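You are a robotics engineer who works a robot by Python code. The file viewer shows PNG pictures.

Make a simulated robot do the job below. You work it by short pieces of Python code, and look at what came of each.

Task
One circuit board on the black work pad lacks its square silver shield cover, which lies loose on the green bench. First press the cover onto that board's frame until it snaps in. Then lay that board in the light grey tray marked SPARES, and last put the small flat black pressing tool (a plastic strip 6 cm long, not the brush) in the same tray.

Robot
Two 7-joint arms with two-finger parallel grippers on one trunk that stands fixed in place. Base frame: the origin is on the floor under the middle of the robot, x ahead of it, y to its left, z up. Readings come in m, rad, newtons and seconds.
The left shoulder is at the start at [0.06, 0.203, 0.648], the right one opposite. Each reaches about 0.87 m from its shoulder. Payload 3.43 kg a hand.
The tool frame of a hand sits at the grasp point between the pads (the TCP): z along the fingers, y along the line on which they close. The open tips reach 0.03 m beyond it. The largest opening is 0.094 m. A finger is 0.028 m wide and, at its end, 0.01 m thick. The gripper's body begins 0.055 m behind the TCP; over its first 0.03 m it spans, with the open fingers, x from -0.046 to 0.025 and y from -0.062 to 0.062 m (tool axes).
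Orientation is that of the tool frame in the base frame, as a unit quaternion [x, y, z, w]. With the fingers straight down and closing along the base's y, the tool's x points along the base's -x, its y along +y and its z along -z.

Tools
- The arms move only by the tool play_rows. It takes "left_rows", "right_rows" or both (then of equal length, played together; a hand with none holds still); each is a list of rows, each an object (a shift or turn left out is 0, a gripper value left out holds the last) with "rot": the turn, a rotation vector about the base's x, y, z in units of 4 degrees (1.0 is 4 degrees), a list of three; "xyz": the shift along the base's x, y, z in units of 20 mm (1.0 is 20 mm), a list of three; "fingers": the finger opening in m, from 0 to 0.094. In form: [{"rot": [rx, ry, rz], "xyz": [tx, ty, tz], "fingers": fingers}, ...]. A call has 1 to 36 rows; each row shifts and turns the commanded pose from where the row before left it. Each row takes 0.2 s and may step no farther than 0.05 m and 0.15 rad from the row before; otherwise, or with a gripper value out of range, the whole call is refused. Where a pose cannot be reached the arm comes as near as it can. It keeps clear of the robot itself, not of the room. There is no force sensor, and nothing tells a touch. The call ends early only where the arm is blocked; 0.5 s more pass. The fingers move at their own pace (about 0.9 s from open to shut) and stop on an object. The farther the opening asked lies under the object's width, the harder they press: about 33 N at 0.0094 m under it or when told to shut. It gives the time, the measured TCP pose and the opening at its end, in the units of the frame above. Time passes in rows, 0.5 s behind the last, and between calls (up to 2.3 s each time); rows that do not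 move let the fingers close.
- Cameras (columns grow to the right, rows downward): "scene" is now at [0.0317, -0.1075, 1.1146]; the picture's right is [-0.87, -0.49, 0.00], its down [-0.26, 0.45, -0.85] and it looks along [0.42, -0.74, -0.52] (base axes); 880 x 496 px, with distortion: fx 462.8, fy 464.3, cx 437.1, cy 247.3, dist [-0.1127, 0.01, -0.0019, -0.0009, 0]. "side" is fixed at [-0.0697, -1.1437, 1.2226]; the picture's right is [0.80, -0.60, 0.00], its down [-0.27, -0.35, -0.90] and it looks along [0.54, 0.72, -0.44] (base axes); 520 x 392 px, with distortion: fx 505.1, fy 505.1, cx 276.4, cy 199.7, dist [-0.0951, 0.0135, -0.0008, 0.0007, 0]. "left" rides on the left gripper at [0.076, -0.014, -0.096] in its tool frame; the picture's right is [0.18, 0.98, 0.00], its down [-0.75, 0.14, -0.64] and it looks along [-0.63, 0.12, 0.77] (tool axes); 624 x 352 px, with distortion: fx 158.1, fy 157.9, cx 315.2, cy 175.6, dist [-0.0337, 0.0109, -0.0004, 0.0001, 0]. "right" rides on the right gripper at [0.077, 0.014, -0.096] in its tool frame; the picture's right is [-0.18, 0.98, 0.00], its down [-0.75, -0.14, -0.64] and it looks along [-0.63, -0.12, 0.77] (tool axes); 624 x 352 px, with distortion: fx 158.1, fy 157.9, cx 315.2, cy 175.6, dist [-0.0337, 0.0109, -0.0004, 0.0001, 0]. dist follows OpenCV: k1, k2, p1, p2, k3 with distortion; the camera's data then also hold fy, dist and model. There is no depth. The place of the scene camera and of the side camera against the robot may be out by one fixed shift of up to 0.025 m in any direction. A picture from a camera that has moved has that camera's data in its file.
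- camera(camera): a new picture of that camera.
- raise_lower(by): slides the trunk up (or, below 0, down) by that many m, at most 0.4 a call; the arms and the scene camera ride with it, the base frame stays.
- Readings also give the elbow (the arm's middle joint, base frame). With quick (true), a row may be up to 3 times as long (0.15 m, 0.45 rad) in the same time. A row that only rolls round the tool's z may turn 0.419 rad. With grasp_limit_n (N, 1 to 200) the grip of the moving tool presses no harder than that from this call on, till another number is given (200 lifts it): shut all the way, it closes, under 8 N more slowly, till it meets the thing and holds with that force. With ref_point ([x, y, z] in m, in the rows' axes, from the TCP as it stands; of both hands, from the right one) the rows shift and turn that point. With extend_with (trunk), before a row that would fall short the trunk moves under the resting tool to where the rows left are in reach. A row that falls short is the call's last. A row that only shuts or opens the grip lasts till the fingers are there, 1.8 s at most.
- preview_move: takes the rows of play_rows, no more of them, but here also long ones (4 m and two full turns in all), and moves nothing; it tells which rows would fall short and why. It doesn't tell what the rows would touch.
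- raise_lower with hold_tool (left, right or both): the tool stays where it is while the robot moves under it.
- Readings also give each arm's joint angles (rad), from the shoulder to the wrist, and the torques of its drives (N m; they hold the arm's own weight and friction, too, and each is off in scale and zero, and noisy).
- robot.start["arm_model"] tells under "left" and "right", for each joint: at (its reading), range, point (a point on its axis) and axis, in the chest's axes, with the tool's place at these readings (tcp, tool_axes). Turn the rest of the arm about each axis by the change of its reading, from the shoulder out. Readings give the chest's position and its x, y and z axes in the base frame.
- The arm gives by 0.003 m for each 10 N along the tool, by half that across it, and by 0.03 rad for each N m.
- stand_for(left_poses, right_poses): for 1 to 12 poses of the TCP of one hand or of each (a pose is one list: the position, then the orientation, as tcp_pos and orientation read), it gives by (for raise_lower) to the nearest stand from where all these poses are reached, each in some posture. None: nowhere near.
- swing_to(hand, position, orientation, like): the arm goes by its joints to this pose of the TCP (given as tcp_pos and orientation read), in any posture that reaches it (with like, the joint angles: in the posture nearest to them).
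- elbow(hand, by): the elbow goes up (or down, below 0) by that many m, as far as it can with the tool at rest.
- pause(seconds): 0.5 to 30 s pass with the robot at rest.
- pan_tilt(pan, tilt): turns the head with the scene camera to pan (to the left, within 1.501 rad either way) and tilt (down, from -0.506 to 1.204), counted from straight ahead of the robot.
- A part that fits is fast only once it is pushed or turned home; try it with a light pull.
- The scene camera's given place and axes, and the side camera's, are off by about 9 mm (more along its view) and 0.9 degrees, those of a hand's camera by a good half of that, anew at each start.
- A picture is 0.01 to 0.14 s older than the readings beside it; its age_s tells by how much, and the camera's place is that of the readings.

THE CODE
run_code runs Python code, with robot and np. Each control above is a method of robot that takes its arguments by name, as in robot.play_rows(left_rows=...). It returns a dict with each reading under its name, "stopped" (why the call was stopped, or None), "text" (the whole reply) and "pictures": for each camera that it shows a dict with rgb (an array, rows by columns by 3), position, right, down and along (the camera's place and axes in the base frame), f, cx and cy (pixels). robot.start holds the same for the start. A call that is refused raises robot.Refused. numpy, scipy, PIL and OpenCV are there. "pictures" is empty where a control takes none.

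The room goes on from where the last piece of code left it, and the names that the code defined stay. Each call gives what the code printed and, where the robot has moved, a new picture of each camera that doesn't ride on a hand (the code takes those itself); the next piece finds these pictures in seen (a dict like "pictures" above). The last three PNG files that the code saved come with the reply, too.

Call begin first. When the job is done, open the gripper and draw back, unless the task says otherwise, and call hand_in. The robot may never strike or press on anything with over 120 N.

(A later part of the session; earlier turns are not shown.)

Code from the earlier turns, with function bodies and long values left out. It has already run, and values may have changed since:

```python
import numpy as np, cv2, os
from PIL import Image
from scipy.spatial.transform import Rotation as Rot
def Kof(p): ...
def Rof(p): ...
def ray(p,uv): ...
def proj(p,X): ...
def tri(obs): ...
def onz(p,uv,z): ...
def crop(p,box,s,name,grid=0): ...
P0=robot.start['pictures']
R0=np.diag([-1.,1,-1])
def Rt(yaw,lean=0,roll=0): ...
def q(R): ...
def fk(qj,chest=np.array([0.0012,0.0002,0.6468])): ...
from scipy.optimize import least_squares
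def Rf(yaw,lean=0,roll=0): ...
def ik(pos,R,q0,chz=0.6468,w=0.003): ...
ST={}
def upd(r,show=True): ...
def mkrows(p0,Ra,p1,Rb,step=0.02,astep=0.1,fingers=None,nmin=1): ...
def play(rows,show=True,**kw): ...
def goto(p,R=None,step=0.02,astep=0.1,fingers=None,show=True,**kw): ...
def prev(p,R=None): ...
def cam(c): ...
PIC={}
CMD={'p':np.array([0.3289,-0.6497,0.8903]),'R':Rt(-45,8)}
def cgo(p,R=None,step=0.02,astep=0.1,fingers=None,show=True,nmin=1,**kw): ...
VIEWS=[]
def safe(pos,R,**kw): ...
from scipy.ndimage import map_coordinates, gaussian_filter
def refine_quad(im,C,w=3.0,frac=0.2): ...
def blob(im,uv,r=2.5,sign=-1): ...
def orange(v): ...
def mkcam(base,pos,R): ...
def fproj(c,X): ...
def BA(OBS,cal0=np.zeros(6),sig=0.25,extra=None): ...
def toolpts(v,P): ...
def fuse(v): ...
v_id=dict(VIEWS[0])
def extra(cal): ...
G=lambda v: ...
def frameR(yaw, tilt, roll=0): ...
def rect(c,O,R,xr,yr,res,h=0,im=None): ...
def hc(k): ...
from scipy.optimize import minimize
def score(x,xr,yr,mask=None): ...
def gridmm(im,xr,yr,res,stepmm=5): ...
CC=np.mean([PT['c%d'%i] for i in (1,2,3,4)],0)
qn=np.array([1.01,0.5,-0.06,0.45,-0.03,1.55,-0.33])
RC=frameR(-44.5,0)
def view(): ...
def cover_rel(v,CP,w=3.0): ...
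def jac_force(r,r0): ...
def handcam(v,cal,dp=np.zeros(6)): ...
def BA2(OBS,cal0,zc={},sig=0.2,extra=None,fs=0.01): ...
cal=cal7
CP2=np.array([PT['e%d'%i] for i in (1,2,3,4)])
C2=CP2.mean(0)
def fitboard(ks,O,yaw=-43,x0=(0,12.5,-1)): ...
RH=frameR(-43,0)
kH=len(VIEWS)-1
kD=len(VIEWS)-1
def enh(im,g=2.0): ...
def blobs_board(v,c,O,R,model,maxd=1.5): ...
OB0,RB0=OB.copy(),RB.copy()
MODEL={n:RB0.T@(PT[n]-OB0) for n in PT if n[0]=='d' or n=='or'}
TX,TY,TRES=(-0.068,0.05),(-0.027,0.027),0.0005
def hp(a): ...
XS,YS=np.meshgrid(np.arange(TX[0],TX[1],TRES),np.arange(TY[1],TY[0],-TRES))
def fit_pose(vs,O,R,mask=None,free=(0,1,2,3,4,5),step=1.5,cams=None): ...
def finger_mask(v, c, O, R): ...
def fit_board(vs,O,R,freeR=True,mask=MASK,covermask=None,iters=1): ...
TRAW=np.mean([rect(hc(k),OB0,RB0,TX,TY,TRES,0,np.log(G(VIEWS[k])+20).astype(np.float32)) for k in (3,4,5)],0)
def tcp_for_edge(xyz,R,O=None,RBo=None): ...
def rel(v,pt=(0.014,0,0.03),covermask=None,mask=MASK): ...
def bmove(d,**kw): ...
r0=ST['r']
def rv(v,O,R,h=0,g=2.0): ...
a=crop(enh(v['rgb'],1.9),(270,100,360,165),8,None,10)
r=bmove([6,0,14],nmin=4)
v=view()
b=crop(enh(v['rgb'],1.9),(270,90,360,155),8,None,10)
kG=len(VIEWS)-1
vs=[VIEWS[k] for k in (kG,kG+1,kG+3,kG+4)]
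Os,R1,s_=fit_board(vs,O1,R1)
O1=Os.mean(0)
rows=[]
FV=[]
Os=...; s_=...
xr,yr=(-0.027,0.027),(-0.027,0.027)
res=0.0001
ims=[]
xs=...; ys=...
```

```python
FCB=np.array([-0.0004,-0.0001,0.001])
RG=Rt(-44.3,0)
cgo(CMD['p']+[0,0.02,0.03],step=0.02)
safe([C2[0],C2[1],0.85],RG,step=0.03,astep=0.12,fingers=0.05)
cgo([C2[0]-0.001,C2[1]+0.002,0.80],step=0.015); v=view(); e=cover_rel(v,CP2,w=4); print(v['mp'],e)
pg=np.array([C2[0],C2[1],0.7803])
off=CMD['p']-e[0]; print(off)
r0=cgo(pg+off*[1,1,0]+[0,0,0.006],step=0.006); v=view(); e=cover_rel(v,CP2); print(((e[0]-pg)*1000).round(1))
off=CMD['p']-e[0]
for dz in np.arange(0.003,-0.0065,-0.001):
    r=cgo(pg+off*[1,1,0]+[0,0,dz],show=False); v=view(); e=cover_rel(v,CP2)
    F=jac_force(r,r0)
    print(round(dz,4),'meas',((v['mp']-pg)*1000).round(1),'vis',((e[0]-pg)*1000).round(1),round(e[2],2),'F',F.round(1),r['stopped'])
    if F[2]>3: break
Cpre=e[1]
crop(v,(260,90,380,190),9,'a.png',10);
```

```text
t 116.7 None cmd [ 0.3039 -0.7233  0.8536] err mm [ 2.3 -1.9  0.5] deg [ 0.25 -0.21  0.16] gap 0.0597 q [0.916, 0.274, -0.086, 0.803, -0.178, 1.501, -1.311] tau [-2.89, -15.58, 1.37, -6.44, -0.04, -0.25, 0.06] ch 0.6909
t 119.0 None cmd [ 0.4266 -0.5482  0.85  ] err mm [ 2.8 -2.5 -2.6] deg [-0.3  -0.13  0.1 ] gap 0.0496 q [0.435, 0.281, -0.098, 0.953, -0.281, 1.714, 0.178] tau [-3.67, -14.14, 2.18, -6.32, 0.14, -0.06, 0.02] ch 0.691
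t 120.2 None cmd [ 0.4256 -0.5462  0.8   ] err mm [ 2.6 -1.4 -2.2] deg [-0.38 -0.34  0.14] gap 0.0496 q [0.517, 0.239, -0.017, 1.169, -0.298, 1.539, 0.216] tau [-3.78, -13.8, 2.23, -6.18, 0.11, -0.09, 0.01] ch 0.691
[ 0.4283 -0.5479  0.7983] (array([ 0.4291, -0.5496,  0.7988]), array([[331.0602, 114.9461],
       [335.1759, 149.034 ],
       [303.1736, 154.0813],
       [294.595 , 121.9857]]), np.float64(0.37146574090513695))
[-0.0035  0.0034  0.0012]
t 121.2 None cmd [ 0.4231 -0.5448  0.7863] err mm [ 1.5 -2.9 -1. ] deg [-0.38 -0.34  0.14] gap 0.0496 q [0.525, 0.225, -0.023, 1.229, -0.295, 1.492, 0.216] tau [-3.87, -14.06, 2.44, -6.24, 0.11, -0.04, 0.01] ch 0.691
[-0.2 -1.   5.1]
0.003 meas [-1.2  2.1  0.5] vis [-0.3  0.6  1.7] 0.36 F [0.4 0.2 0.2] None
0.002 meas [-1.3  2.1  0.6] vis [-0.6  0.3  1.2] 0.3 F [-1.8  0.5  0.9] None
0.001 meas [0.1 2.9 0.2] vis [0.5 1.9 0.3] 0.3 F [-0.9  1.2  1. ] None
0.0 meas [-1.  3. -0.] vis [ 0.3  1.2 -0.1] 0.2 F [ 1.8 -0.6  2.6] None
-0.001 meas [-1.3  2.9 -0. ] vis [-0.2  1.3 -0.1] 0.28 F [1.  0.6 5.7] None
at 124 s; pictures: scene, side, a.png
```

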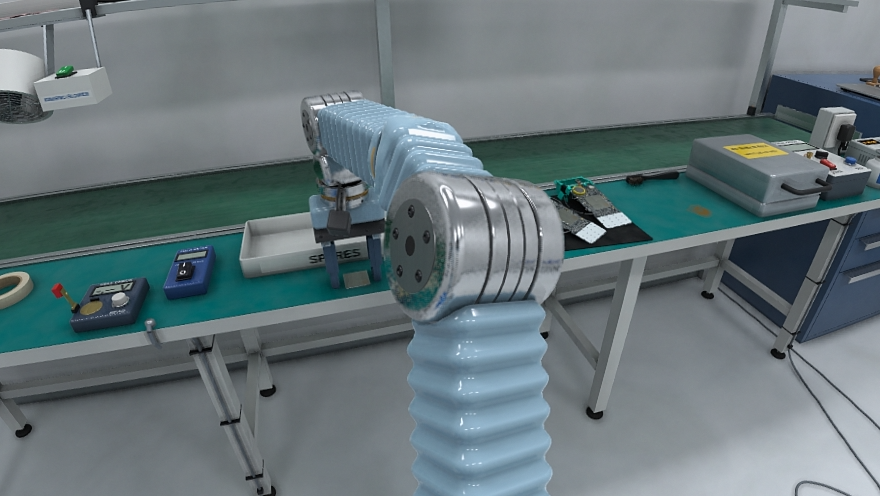

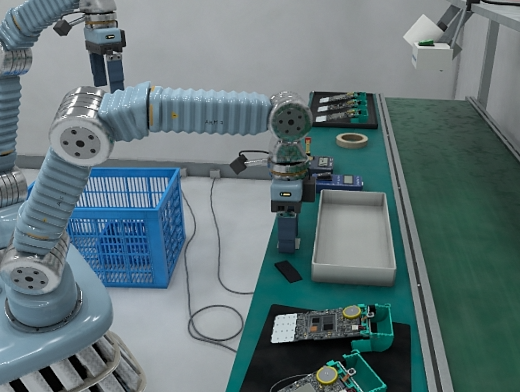

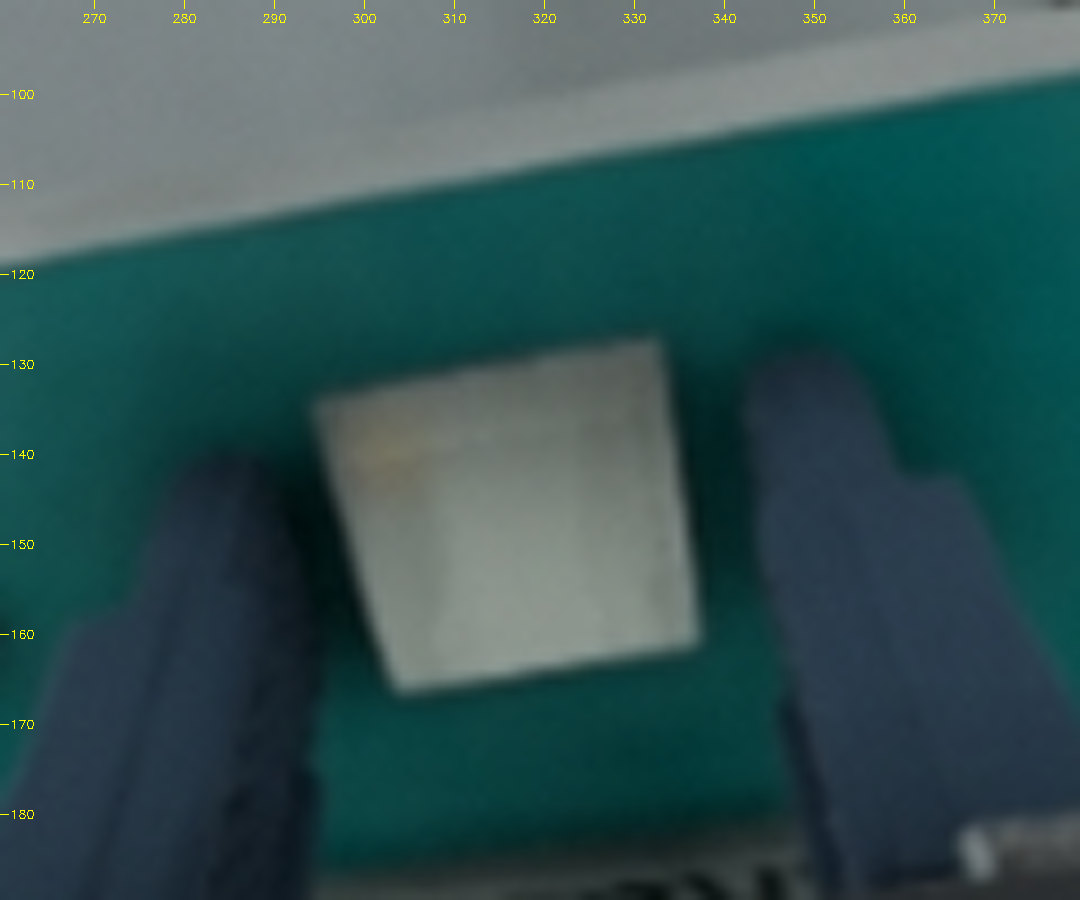

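```python
kJ=len(VIEWS)-1
cgo(CMD['p']+[0,0,0.0008])
play([{'fingers':0.041}],grasp_limit_n=10)
play([{'fingers':0.024},{},{}],grasp_limit_n=10)
v=view(); C1_=refine_quad(v['rgb'][...,0].astype(float),Cpre); a=crop(v,(260,90,380,190),6,None,10)
cgo(CMD['p']+[0,0,0.005],nmin=3); cgo(CMD['p']+[0,0,0.015],nmin=4)
v=view(); C2_=refine_quad(v['rgb'][...,0].astype(float),Cpre); b=crop(v,(260,90,380,190),6,None,10)
print(Cpre,C1_,C2_,sep='\n')
Image.fromarray(np.hstack([a,b])).save('a.png')
crop(cam('side'),(250,200,340,270),10,'b.png',10);
```

```text
t 124.0 None cmd [ 0.4233 -0.5437  0.7801] err mm [ 2.2 -1.6  0.1] deg [-0.38 -0.34  0.14] gap 0.0495 q [0.524, 0.223, -0.023, 1.25, -0.295, 1.475, 0.223] tau [-4.15, -12.25, 2.13, -5.6, 0.06, 0.06, 0.09] ch 0.691
t 124.8 stop None p [ 0.4256 -0.5452  0.7801] z [ 0.0011 -0.0026 -1.    ] y [ 0.6953  0.7187 -0.0011] gap 0.0407 
   q [0.524, 0.227, -0.023, 1.244, -0.295, 1.484, 0.222] tau [-3.68, -12.19, 2.3, -5.52, 0.14, 0.11, 0.03] chz 0.691
t 126.0 stop None p [ 0.4257 -0.5449  0.7801] z [ 0.0011 -0.0026 -1.    ] y [ 0.6953  0.7187 -0.0011] gap 0.0359 
   q [0.522, 0.227, -0.023, 1.243, -0.295, 1.485, 0.223] tau [-3.81, -12.45, 2.4, -5.36, 0.13, -0.03, 0.04] chz 0.691
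t 127.0 None cmd [ 0.4233 -0.5437  0.7851] err mm [ 2.2 -1.5 -0.8] deg [-0.15 -0.06  0.25] gap 0.0359 q [0.52, 0.227, -0.023, 1.234, -0.295, 1.494, 0.222] tau [-4.22, -13.29, 2.54, -6.4, -0.01, 0.06, 0.1] ch 0.6909
t 128.0 None cmd [ 0.4233 -0.5437  0.8001] err mm [ 2.  -1.7 -0.4] deg [-0.15 -0.06  0.25] gap 0.0359 q [0.513, 0.23, -0.021, 1.18, -0.297, 1.545, 0.216] tau [-4.14, -13.31, 2.32, -6.47, 0.04, 0.05, -0.01] ch 0.691
[[332.8809 126.5743]
 [337.6674 161.0975]
 [303.0267 166.6817]
 [293.7615 133.873 ]]
[[333.9448 126.6768]
 [336.5422 161.7433]
 [303.27   167.1481]
 [297.7787 133.3642]]
[[333.7942 125.9272]
 [336.617  161.7928]
 [303.5536 167.0687]
 [297.2907 132.6682]]
at 128 s; pictures: scene, side, a.png, b.png
```

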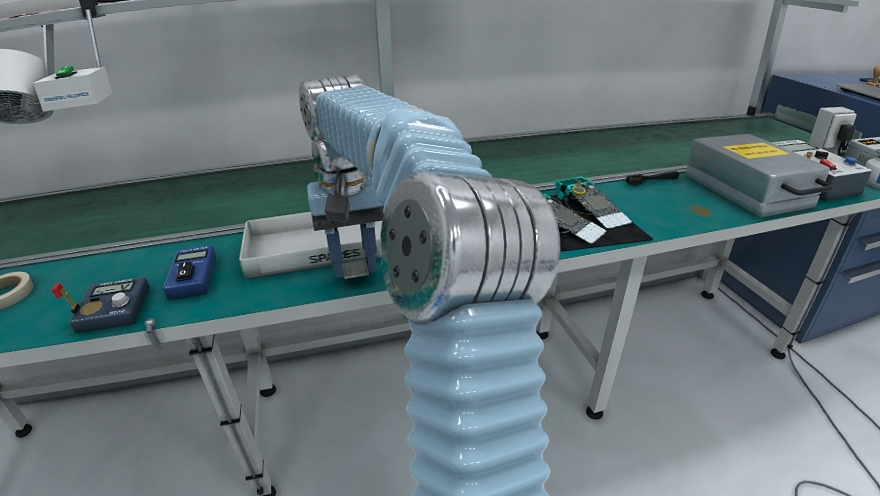

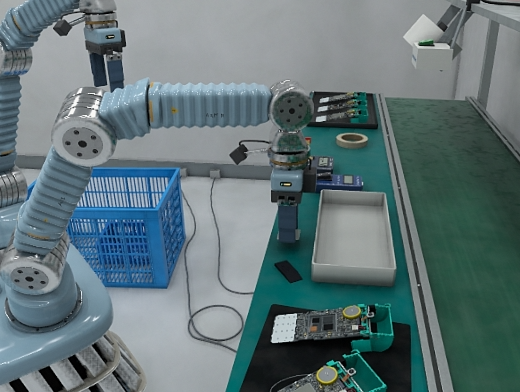

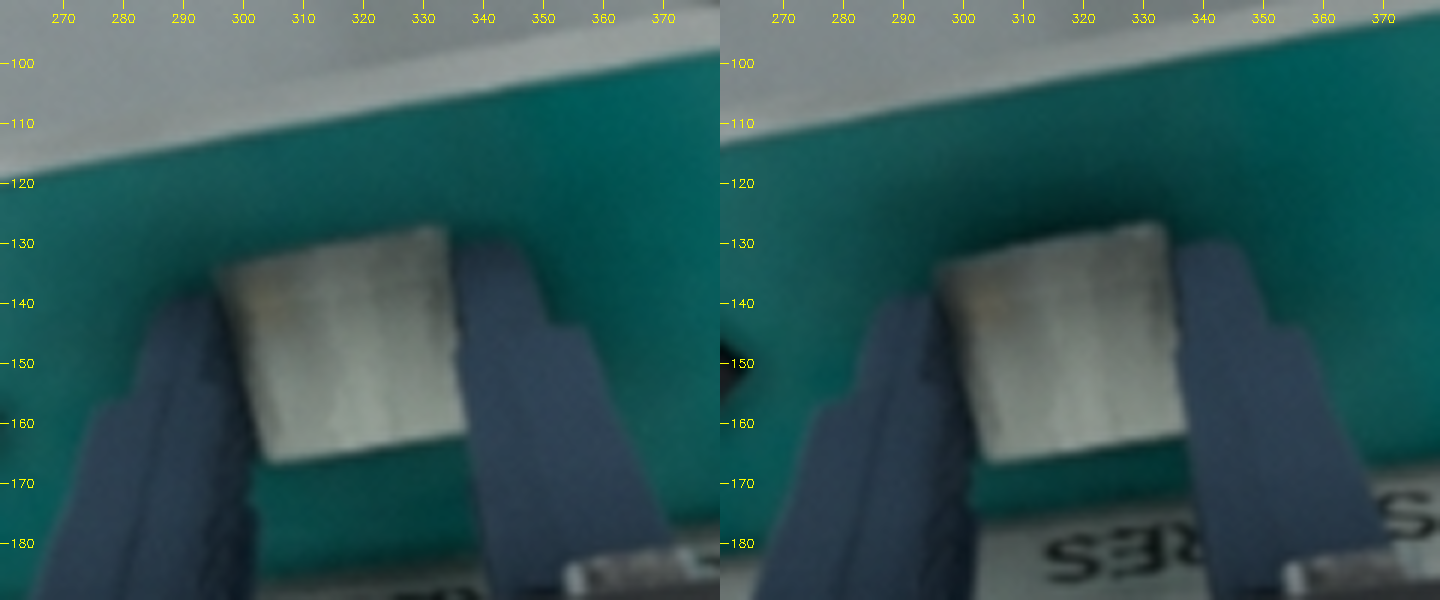

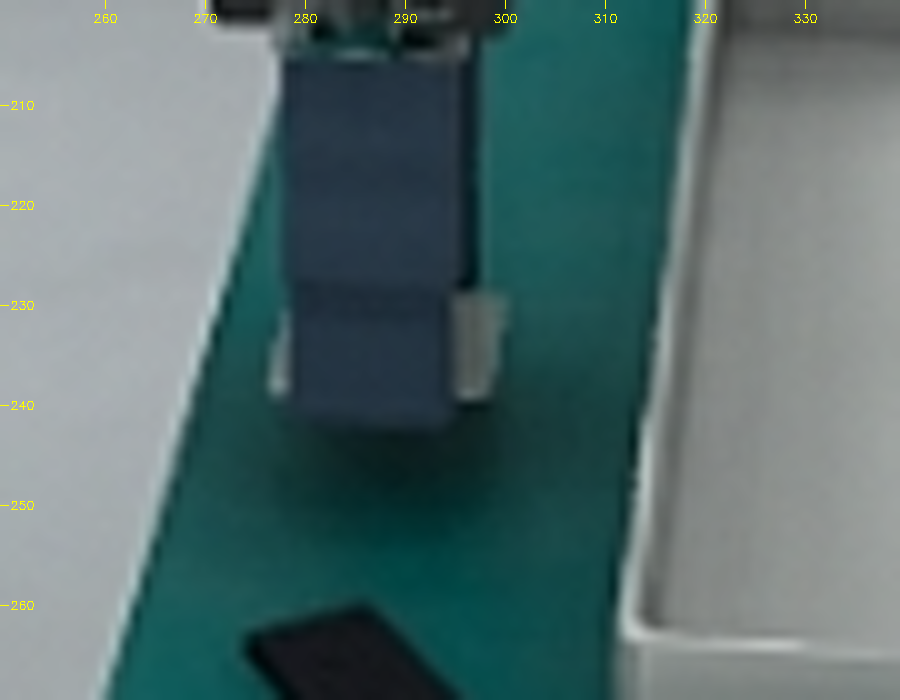

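```python
ci=handcam(v_id,cal)
CT=np.array([onz(ci,u,0.029) for u in Cpre]); print(CT*1000,CT.mean(0)*1000)
CT2=np.array([onz(ci,u,0.029) for u in C2_]); print(CT2*1000,CT2.mean(0)*1000)
RP=R1@R0
cgo([CMD['p'][0],CMD['p'][1],0.82],step=0.01)
w=CC+RC@np.array([-0.025,-0.02,0]); w[2]=0.825
cgo(w,Rt(-44.3,6),step=0.015)
tgt=O1+R1@(FCB+[0,0,0.018])-RP@np.array([CT.mean(0)[0],0,0.029])
print(ik(tgt,RP,qn,0.691,w=0.0003))
safe(tgt+[-0.002,0.002,0],RP,step=0.012)
v=view()
crop(enh(v['rgb'],1.5),(250,50,390,190),7,'a.png',10);
crop(enh(cam('side')['rgb'],1.5),(265,275,405,360),10,'b.png',10);
```

```text
[[ 18.4106  17.4016  29.    ]
 [-19.974   17.8091  29.    ]
 [-20.1368 -19.4727  29.    ]
 [ 18.3049 -18.9138  29.    ]] [-0.8488 -0.7939 29.    ]
[[ 18.8575  18.277   29.    ]
 [-20.6493  16.6358  29.    ]
 [-20.7512 -19.0394  29.    ]
 [ 18.829  -15.4073  29.    ]] [-0.9285  0.1165 29.    ]
t 128.9 None cmd [ 0.4233 -0.5437  0.82  ] err mm [ 1.4 -0.3 -0.1] deg [-0.15 -0.06  0.25] gap 0.0359 q [0.499, 0.237, -0.019, 1.107, -0.3, 1.613, 0.211] tau [-4.43, -13.15, 2.43, -5.92, -0.02, -0.11, 0.09] ch 0.6909
t 131.8 None cmd [ 0.3156 -0.6693  0.825 ] err mm [ 1.7 -0.1 -0.4] deg [-0.28 -0.32 -0.05] gap 0.0359 q [0.798, 0.204, -0.15, 1.014, -0.15, 1.527, -0.204] tau [-3.11, -14.68, 1.52, -6.17, 0.0, -0.24, 0.07] ch 0.691
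(array([ 1.011 ,  0.4134, -0.0868,  0.6711, -0.0742,  1.5366, -0.3498]), np.float64(3.3252880419521185e-07), np.float64(1.657521895814791e-06))
t 133.9 None cmd [ 0.3015 -0.7521  0.815 ] err mm [ 2.8 -4.7 -2.2] deg [-0.31 -0.01  0.11] gap 0.0359 q [0.969, 0.407, -0.175, 0.679, -0.023, 1.529, -0.372] tau [-3.18, -17.73, 0.55, -6.66, 0.04, -0.27, 0.08] ch 0.691
at 134 s; pictures: scene, side, a.png, b.png
```

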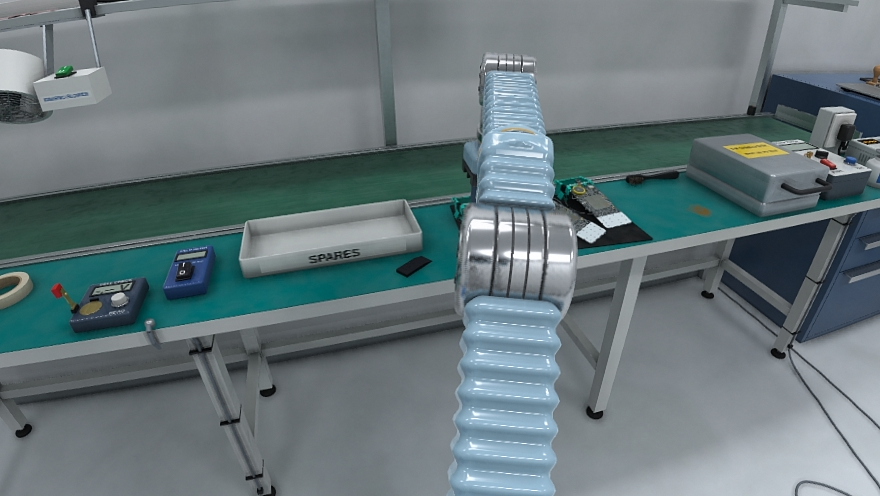

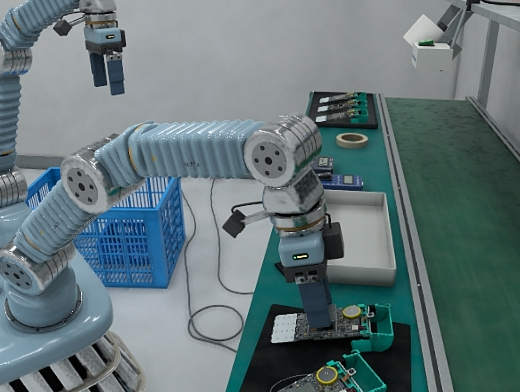

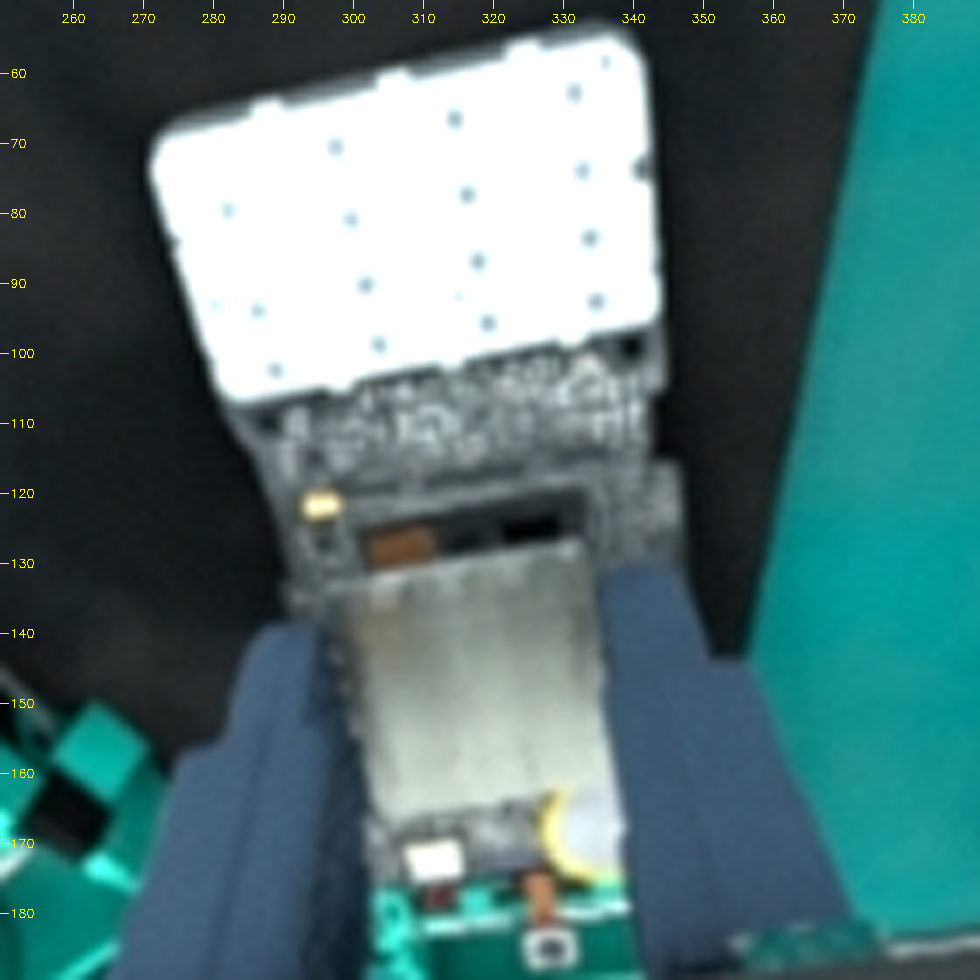

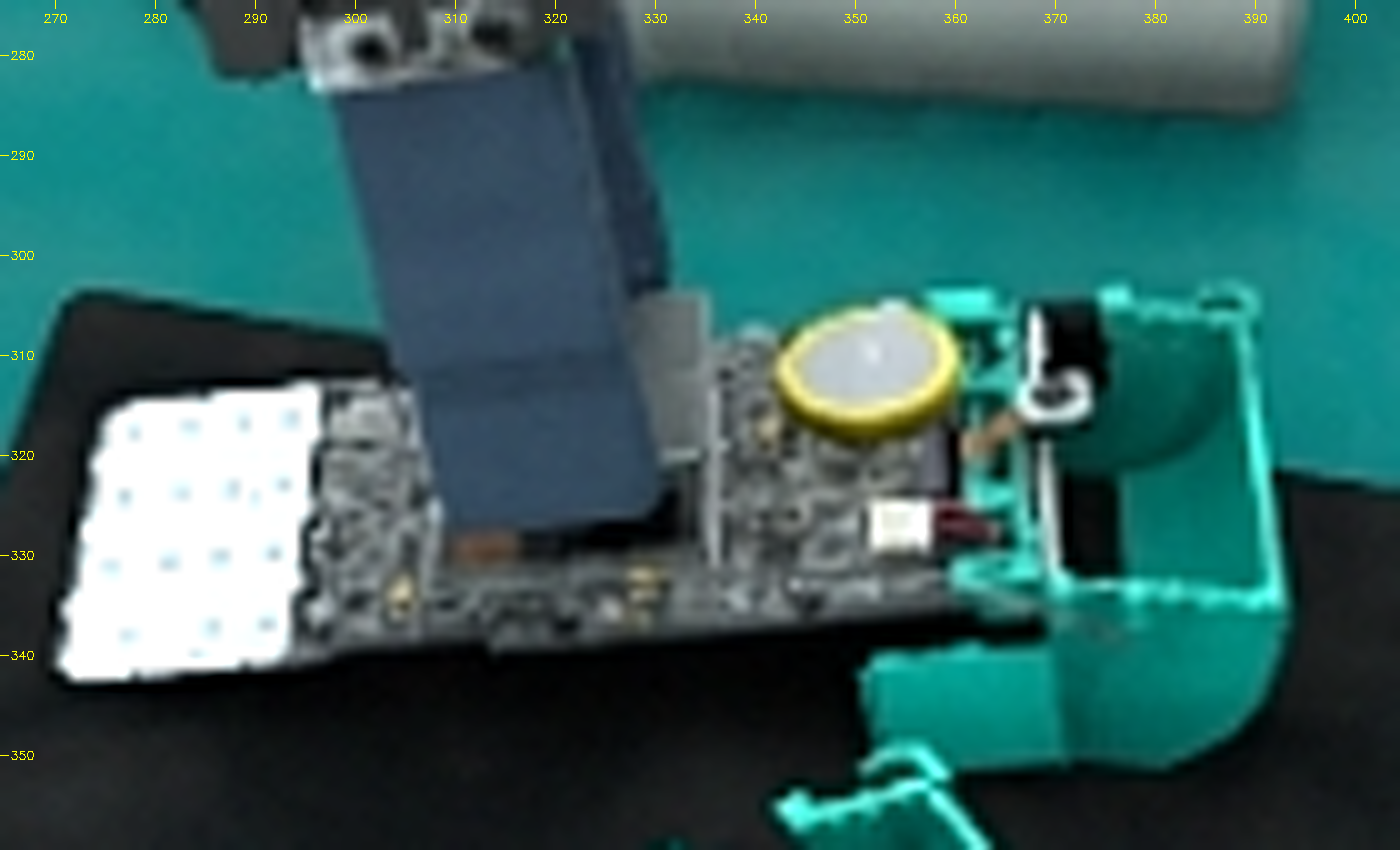

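```python
CTC=np.array([-0.0009,-0.0003,0.029])
cm=Cpre.mean(0)+(Cpre-Cpre.mean(0))*1.15
def dots_rel(v,pt,O,R):
    c=handcam(v,cal); ob=blobs_board(v,c,O,R,{n:MODEL[n] for n in MODEL if n[0]=='d'},maxd=2.5)
    X=np.array([MODEL[n] for n in ob]);U=np.array(list(ob.values()))
    def f(x): return (fproj(c,O+R@x[:3]/1000+X@(R@Rot.from_rotvec([0,0,np.radians(x[3])]).as_matrix()).T)-U).ravel()
    s=least_squares(f,np.zeros(4),loss='soft_l1',f_scale=0.3); x=s.x
    Rn_=R@Rot.from_rotvec([0,0,np.radians(x[3])]).as_matrix()
    return (Rn_.T@(v['mp']+v['mR']@pt-O-R@x[:3]/1000)*1000).round(2),len(ob),round(float(np.sqrt(np.mean(s.fun**2))),2),round(x[3],2)
def crel(v):
    Os,R_,s_=fit_board([v],O1,R1,False,covermask=cm)
    d=R_.T@(v['mp']+v['mR']@CTC-Os[0])*1000
    a=np.degrees(Rot.from_matrix(R_.T@v['mR']@R0.T).as_rotvec())
    print('cover in board',d.round(2),'rot',a.round(2),'ncc',round(s_,3),'| dots',dots_rel(v,CTC,Os[0],R1))
    return d,a
d,a=crel(v)
goal=np.array([-0.4,-0.1])
def correct(d,a,z,gain=1.0,rot=True):
    dd=np.r_[(goal-d[:2])*gain,z-d[2]]
    Rn_=R1@Rot.from_rotvec(-np.radians(a)*(gain if rot else 0)).as_matrix()@R1.T@CMD['R']
    p=CMD['p']+R1@dd/1000+CMD['R']@CTC-Rn_@CTC
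    return cgo(p,Rn_,step=0.004,show=False)
correct(d,a,9); v=view(); d,a=crel(v)
r0=correct(d,a,6,0.8); v=view(); d,a=crel(v)
crop(enh(v['rgb'],1.7),(270,95,365,185),10,'a.png',10);
crop(enh(cam('side')['rgb'],1.5),(285,290,365,350),16,'b.png',10);
```

```text
cover in board [ 1.59 -2.59 18.  ] rot [-0.13 -0.19  0.08] ncc 0.963 | dots (array([ 1.7 , -2.68, 17.44]), 15, 0.04, np.float64(0.22))
cover in board [-1.73  0.23  9.72] rot [-0.16 -0.21 -0.05] ncc 0.972 | dots (array([-1.61,  0.38,  9.19]), 15, 0.07, np.float64(0.03))
cover in board [-0.95  0.4   5.76] rot [ 0.11  0.15 -0.08] ncc 0.971 | dots (array([-0.91,  0.48,  5.42]), 15, 0.06, np.float64(0.05))
at 136 s; pictures: scene, side, a.png, b.png
```

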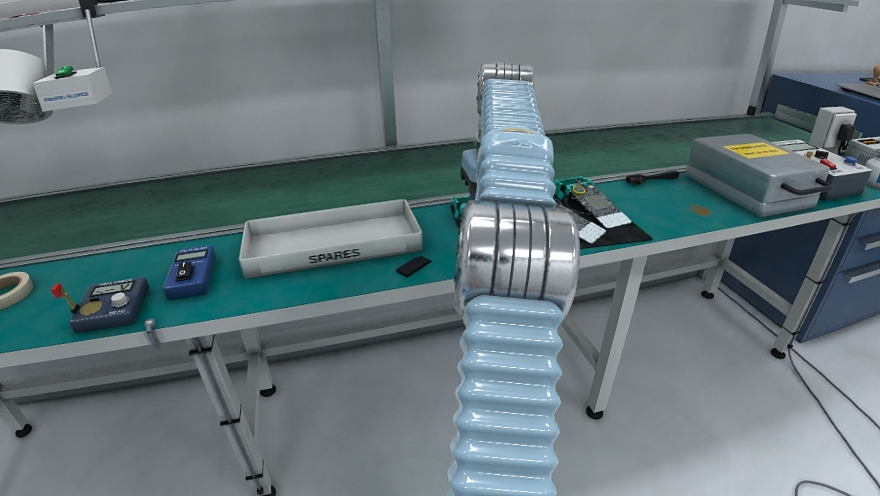

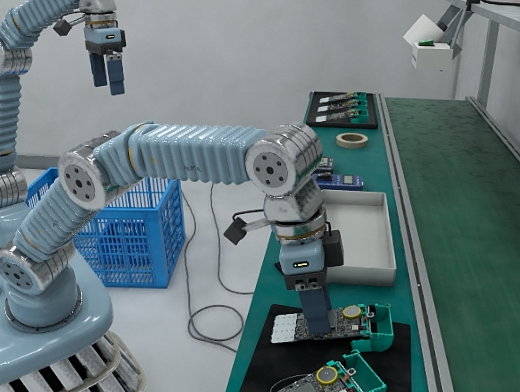

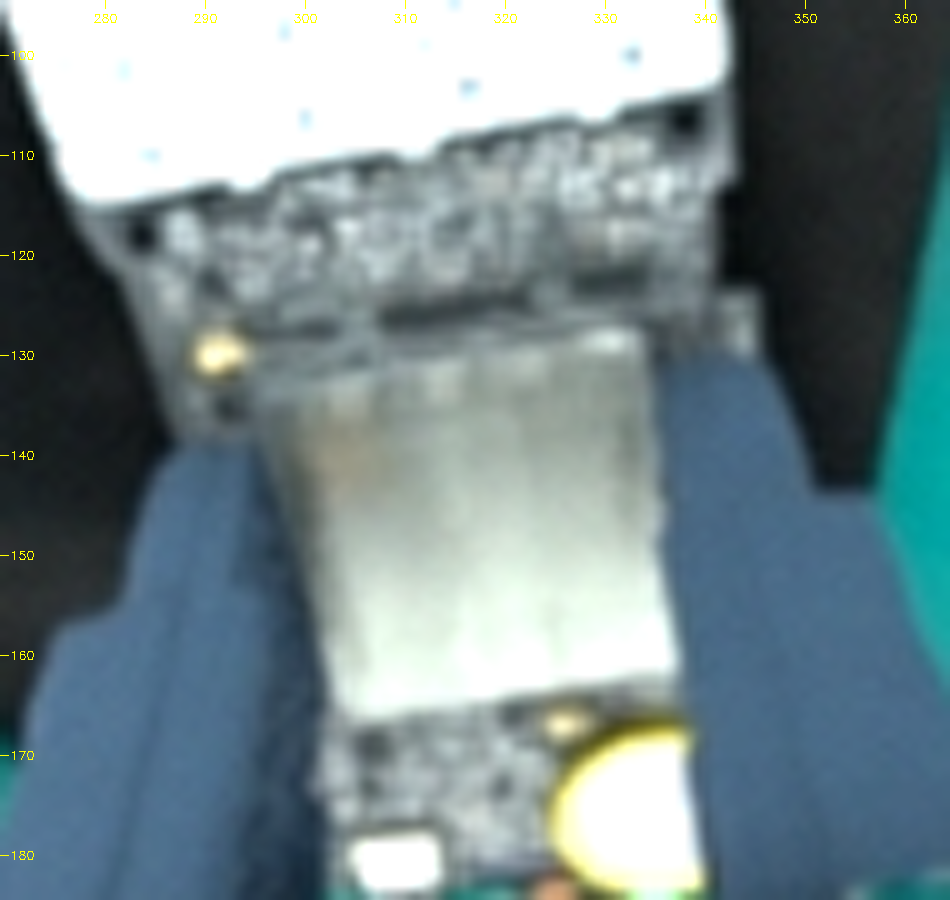

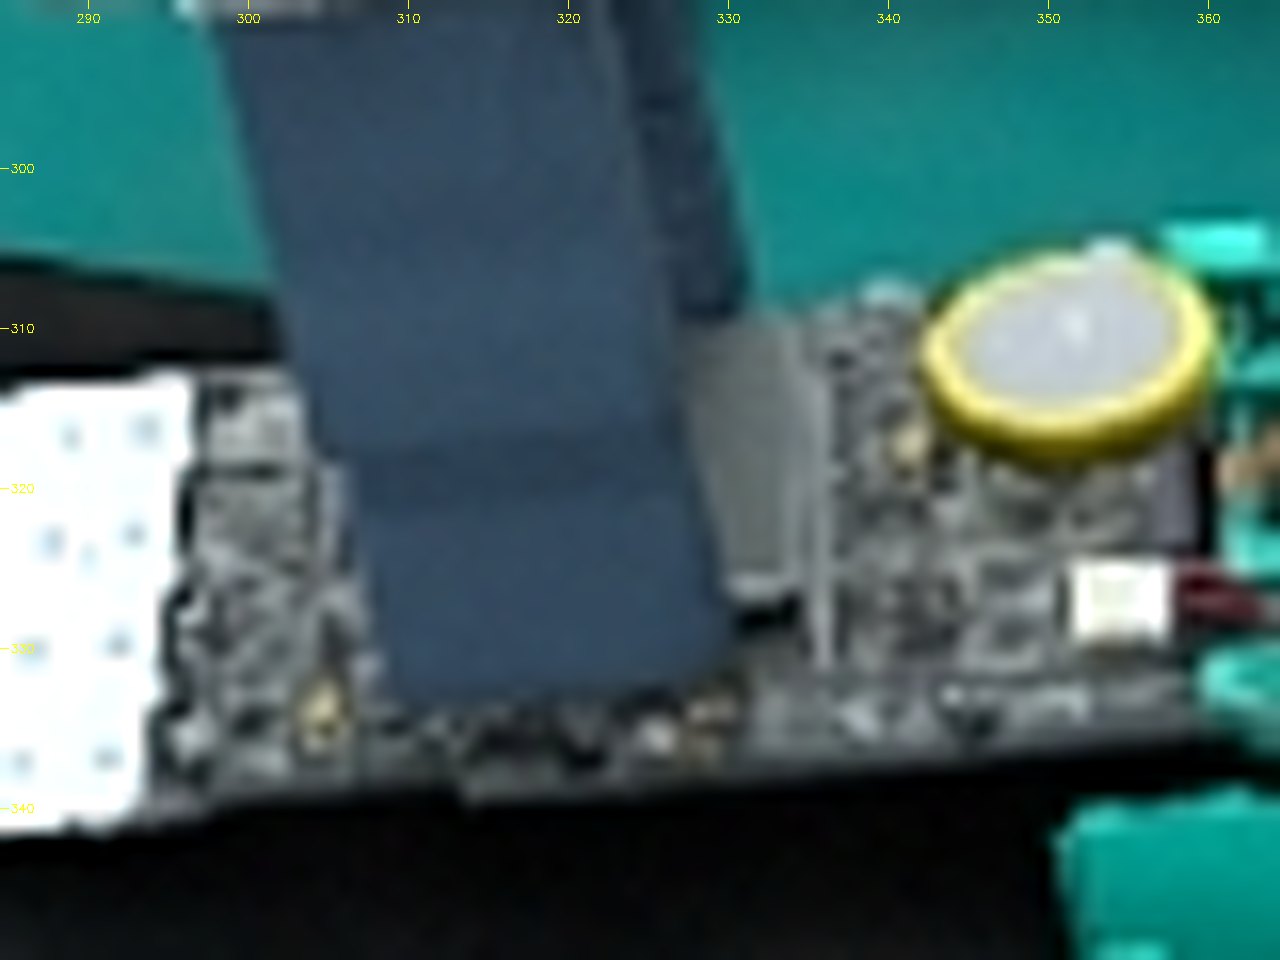

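```python
def side_cal(sd,O,R,mask):
    g=np.log(G(sd)+20).astype(np.float32)
    def hpm(a,m):
        a=np.where(m,a,0);w=m.astype(float)
        b=gaussian_filter(a,1.5)/np.maximum(gaussian_filter(w,1.5),1e-3)-gaussian_filter(a,6)/np.maximum(gaussian_filter(w,6),1e-3); b=b[m]; return b/np.linalg.norm(b)
    t=hpm(TRAW,mask)
    def mk(x):
        c=dict(sd); c['position']=sd['position']+(x[0]*sd['right']+x[1]*sd['down']+x[2]*sd['along'])/1000; return c
    def sc(x): return -hpm(rect(mk(x),O,R,TX,TY,TRES,0,g),mask)@t
    return mk,sc
sd=cam('side')
smask=((XS<-0.023)|((XS>0.022)&(XS<0.05)&(YS<0)))
# first guess from the white connector and a keypad corner
mk,sc=side_cal(sd,O1,R1,smask)
best=min((sc([x,y,0]),x,y) for x in np.arange(-24,24.1,1.5) for y in np.arange(-24,24.1,1.5)); print(best)
s_=minimize(sc,[best[1],best[2],0],method='Nelder-Mead',options=dict(initial_simplex=np.array([best[1],best[2],0])+np.array([[0,0,0],[1,0,0],[0,1,0],[0,0,8]]))); print(s_.x,s_.fun)
SX=s_.x; cs_=mk(SX)
def overlay(c,box,s,polys,g=1.5,name=None):
    im=crop(enh(c['rgb'],g),box,s,None,10)
    for P,col in polys:
        uv=(fproj(c,P)-box[:2]+0.5)*s
        cv2.polylines(im,[np.round(uv*16).astype(np.int32)],True,col,1,cv2.LINE_AA,4)
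    if name: Image.fromarray(im).save(name)
    return im
def quad(cx,cy,h,lx=38.6,ly=37.0): return O1+(np.array([[cx+sx*lx/2,cy+sy*ly/2,h] for sx,sy in((1,1),(1,-1),(-1,-1),(-1,1))])/1000)@R1.T
overlay(cs_,(285,295,365,345),18,[(quad(d[0],d[1],d[2]+1),(255,0,0)),(quad(-0.4,-0.1,1),(0,255,0))],name='a.png')
print(fproj(cs_,quad(d[0],d[1],d[2]+1)),fproj(cs_,quad(-0.4,-0.1,1)))
print(G(sd)[312:333:2,328:340].round(0))
```

```text
(np.float64(-0.5899174970863154), np.float64(12.0), np.float64(6.0))
[12.6791  6.1121  0.78  ] -0.662110198707406
[[335.0134 309.3172]
 [334.2555 326.5034]
 [305.3168 329.1451]
 [307.4091 312.0278]] [[336.0736 312.8648]
 [335.3672 330.1686]
 [306.5008 332.764 ]
 [308.534  315.5322]]
[[ 48.  53.  60.  65.  69.  72.  87.  75.  70.  40.  66.  89.]
 [ 51.  56.  64.  68.  69.  73.  84.  93.  97.  52.  57.  75.]
 [ 58.  61.  63.  68.  70.  71.  78.  85.  94.  58.  66.  67.]
 [ 53.  63.  65.  67.  71.  72.  82.  82.  88.  54.  72.  90.]
 [ 44.  66.  66.  68.  71.  72.  85.  85.  85.  55.  55.  72.]
 [ 43.  54.  67.  68.  70.  72.  87.  74.  88.  61.  53.  43.]
 [ 43.  40.  65.  68.  67.  70.  83.  71.  89.  55.  73.  84.]
 [ 43.  37.  67.  99. 100.  91.  83.  77.  91.  60.  68.  65.]
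 [ 46.  43.  35.  14.   3.   9.  12.  66. 105.  45.  46.  55.]
 [ 44.  39.  34.  36.  42.  45.  49.  43.  98.  43.  79.  81.]
 [ 36.  34.  23.  35.  59.  58.  61.  62.  62.  59.  60.  69.]]
at 136 s; pictures: a.png
```

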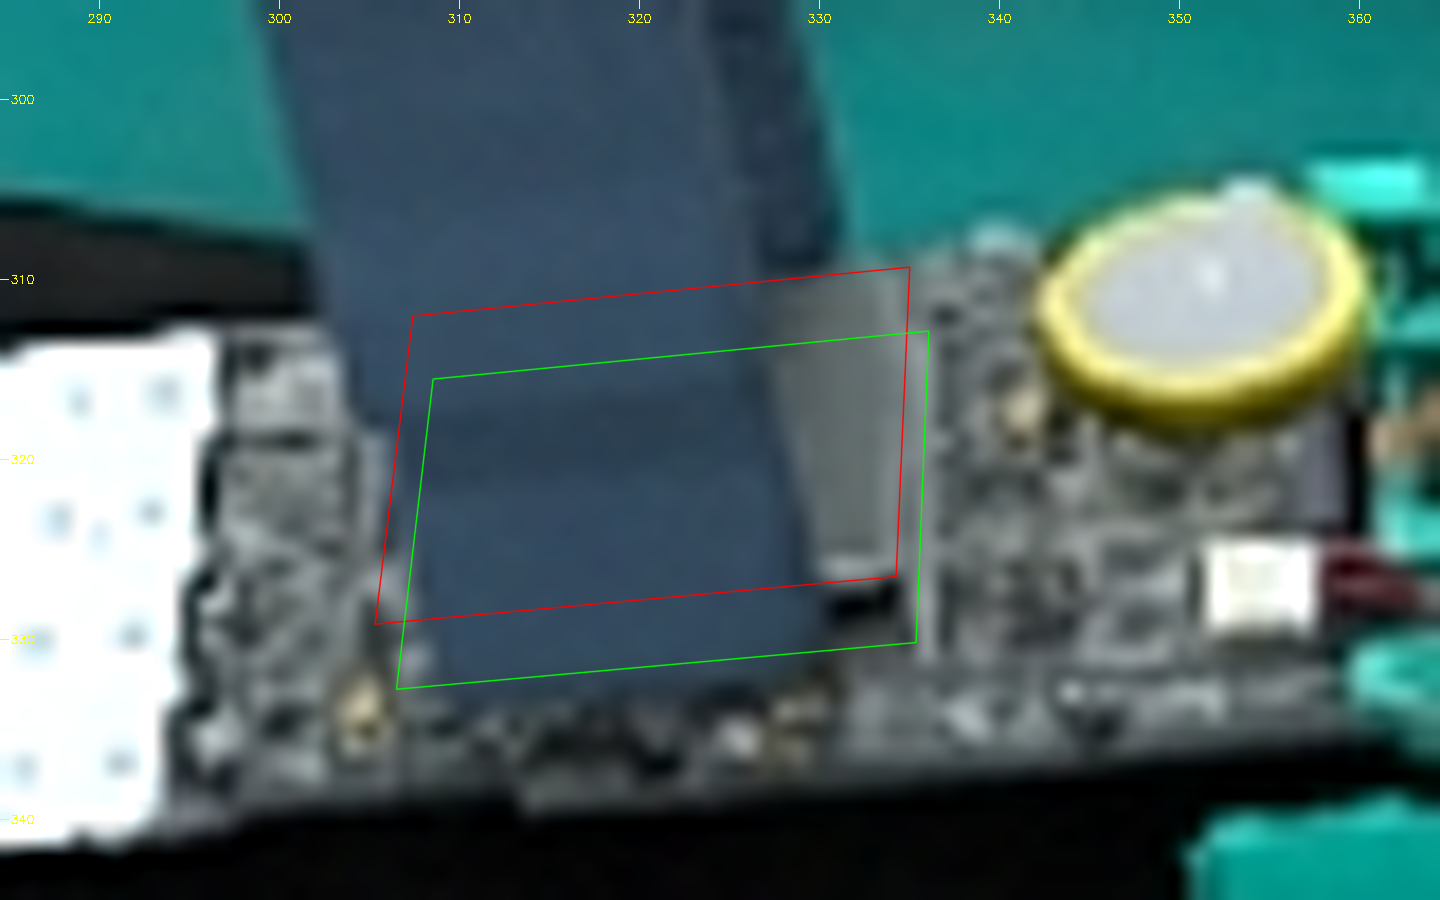

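```python
sd0=dict(P0['side']); sd0['rgb']=((P0['side']['rgb'].astype(float)+PIC['side1']['rgb'])/2).astype(np.uint8)
mk0,sc0=side_cal(sd0,OB0,RB0,(XS<0.027))
s_=minimize(sc0,SX,method='Nelder-Mead',options=dict(initial_simplex=SX+np.array([[0,0,0],[1,0,0],[0,1,0],[0,0,8]]))); print(s_.x,s_.fun)
c0_=mk0(s_.x)
xr,yr=(-0.027,0.027),(-0.027,0.027); res=0.0001
A=rect(c0_,OB0,RB0,xr,yr,res,0.0005).astype(float); g=A.mean(2)
px=g[(ys>-14)&(ys<14)].mean(0)
print([(round(float(x),1),int(p)) for x,p in zip(xs[30:140:5],px[30:140:5])]); print([(round(float(x),1),int(p)) for x,p in zip(xs[400:510:5],px[400:510:5])])
Image.fromarray(cv2.resize(gridmm(np.clip((A-10)*2.3,0,255).astype(np.uint8),xr,yr,res),None,fx=1.5,fy=1.5)).save('a.png')
```

```text
[12.9972  8.4419 10.4199] -0.6059457475626584
[(-24.0, 101), (-23.5, 97), (-23.0, 90), (-22.5, 84), (-22.0, 89), (-21.5, 102), (-21.0, 116), (-20.5, 128), (-20.0, 134), (-19.5, 129), (-19.0, 114), (-18.5, 96), (-18.0, 85), (-17.5, 85), (-17.0, 90), (-16.5, 93), (-16.0, 97), (-15.5, 95), (-15.0, 86), (-14.5, 75), (-14.0, 66), (-13.5, 62)]
[(13.0, 47), (13.5, 55), (14.0, 65), (14.5, 72), (15.0, 73), (15.5, 71), (16.0, 71), (16.5, 78), (17.0, 88), (17.5, 93), (18.0, 92), (18.5, 89), (19.0, 88), (19.5, 89), (20.0, 85), (20.5, 77), (21.0, 71), (21.5, 69), (22.0, 70), (22.5, 71), (23.0, 70), (23.5, 73)]
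at 136 s; pictures: a.png
```

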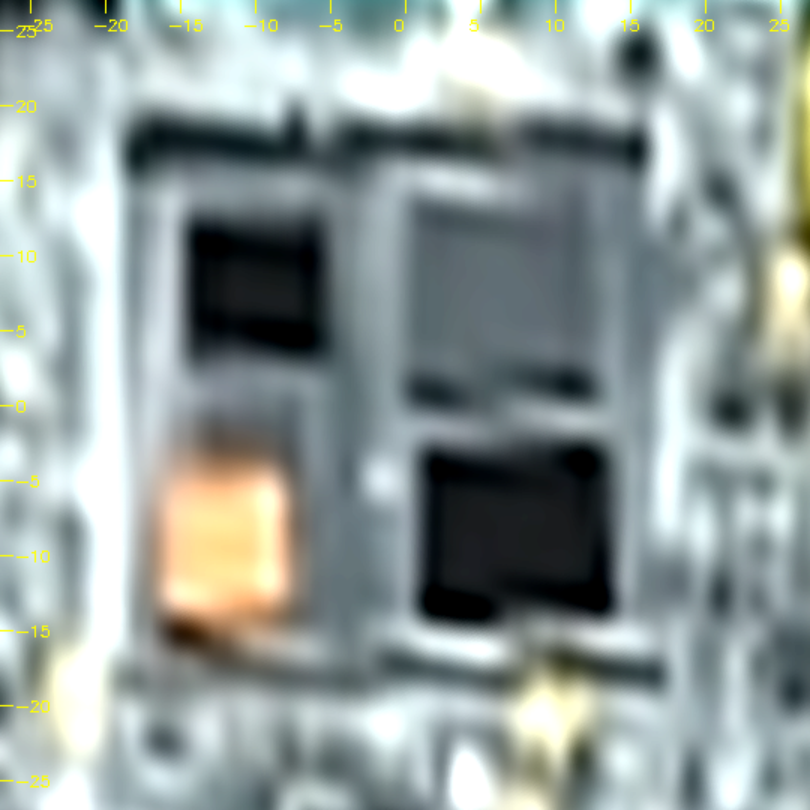

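```python
correct(d,a,4.5,0.8,rot=False); v=view(); d,a=crel(v); r0=ST['r']
for i in range(9):
    gxy=(goal-d[:2])*(0.6 if d[2]>3.0 else 0.3)
    r=bmove([gxy[0],gxy[1],-0.8]); v=view(); d,a=crel(v); F=R1.T@jac_force(r,r0); print('    F',F.round(1),r['right_finger_gap'])
    if F[2]>2.5: break
crop(enh(v['rgb'],1.7),(270,95,365,185),10,'a.png',10);
sd=cam('side'); overlay(mkcam(sd,cs_['position'],Rof(sd)),(285,295,365,345),18,[],name='b.png');
```

```text
cover in board [-0.9   0.45  5.42] rot [ 0.1   0.04 -0.08] ncc 0.969 | dots (array([-0.88,  0.49,  5.17]), 15, 0.06, np.float64(0.08))
cover in board [-0.9  -0.06  4.47] rot [ 0.13  0.06 -0.04] ncc 0.971 | dots (array([-0.86, -0.02,  4.2 ]), 15, 0.05, np.float64(0.05))
    F [ 0.5 -0.1 -0.5] 0.0359
cover in board [-1.02 -0.12  3.9 ] rot [ 0.13  0.05 -0.03] ncc 0.973 | dots (array([-0.98, -0.05,  3.56]), 15, 0.06, np.float64(0.05))
    F [-0.4  0.4  0.1] 0.0359
cover in board [-0.34 -0.08  3.01] rot [ 0.09  0.14 -0.03] ncc 0.973 | dots (array([-0.3 , -0.07,  2.72]), 15, 0.05, np.float64(0.07))
    F [-0.5  0.3 -0.1] 0.0359
cover in board [-0.06 -0.18  2.47] rot [ 0.08  0.04 -0.05] ncc 0.969 | dots (array([-0.01, -0.19,  2.17]), 15, 0.05, np.float64(0.11))
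    F [ 0.1 -0.3  1.1] 0.0359
cover in board [-0.11  0.02  1.88] rot [ 0.02 -0.1   0.02] ncc 0.968 | dots (array([-0.08,  0.04,  1.59]), 15, 0.06, np.float64(0.09))
    F [-0.1 -0.2  3.2] 0.0359
at 138 s; pictures: scene, side, a.png, b.png
```

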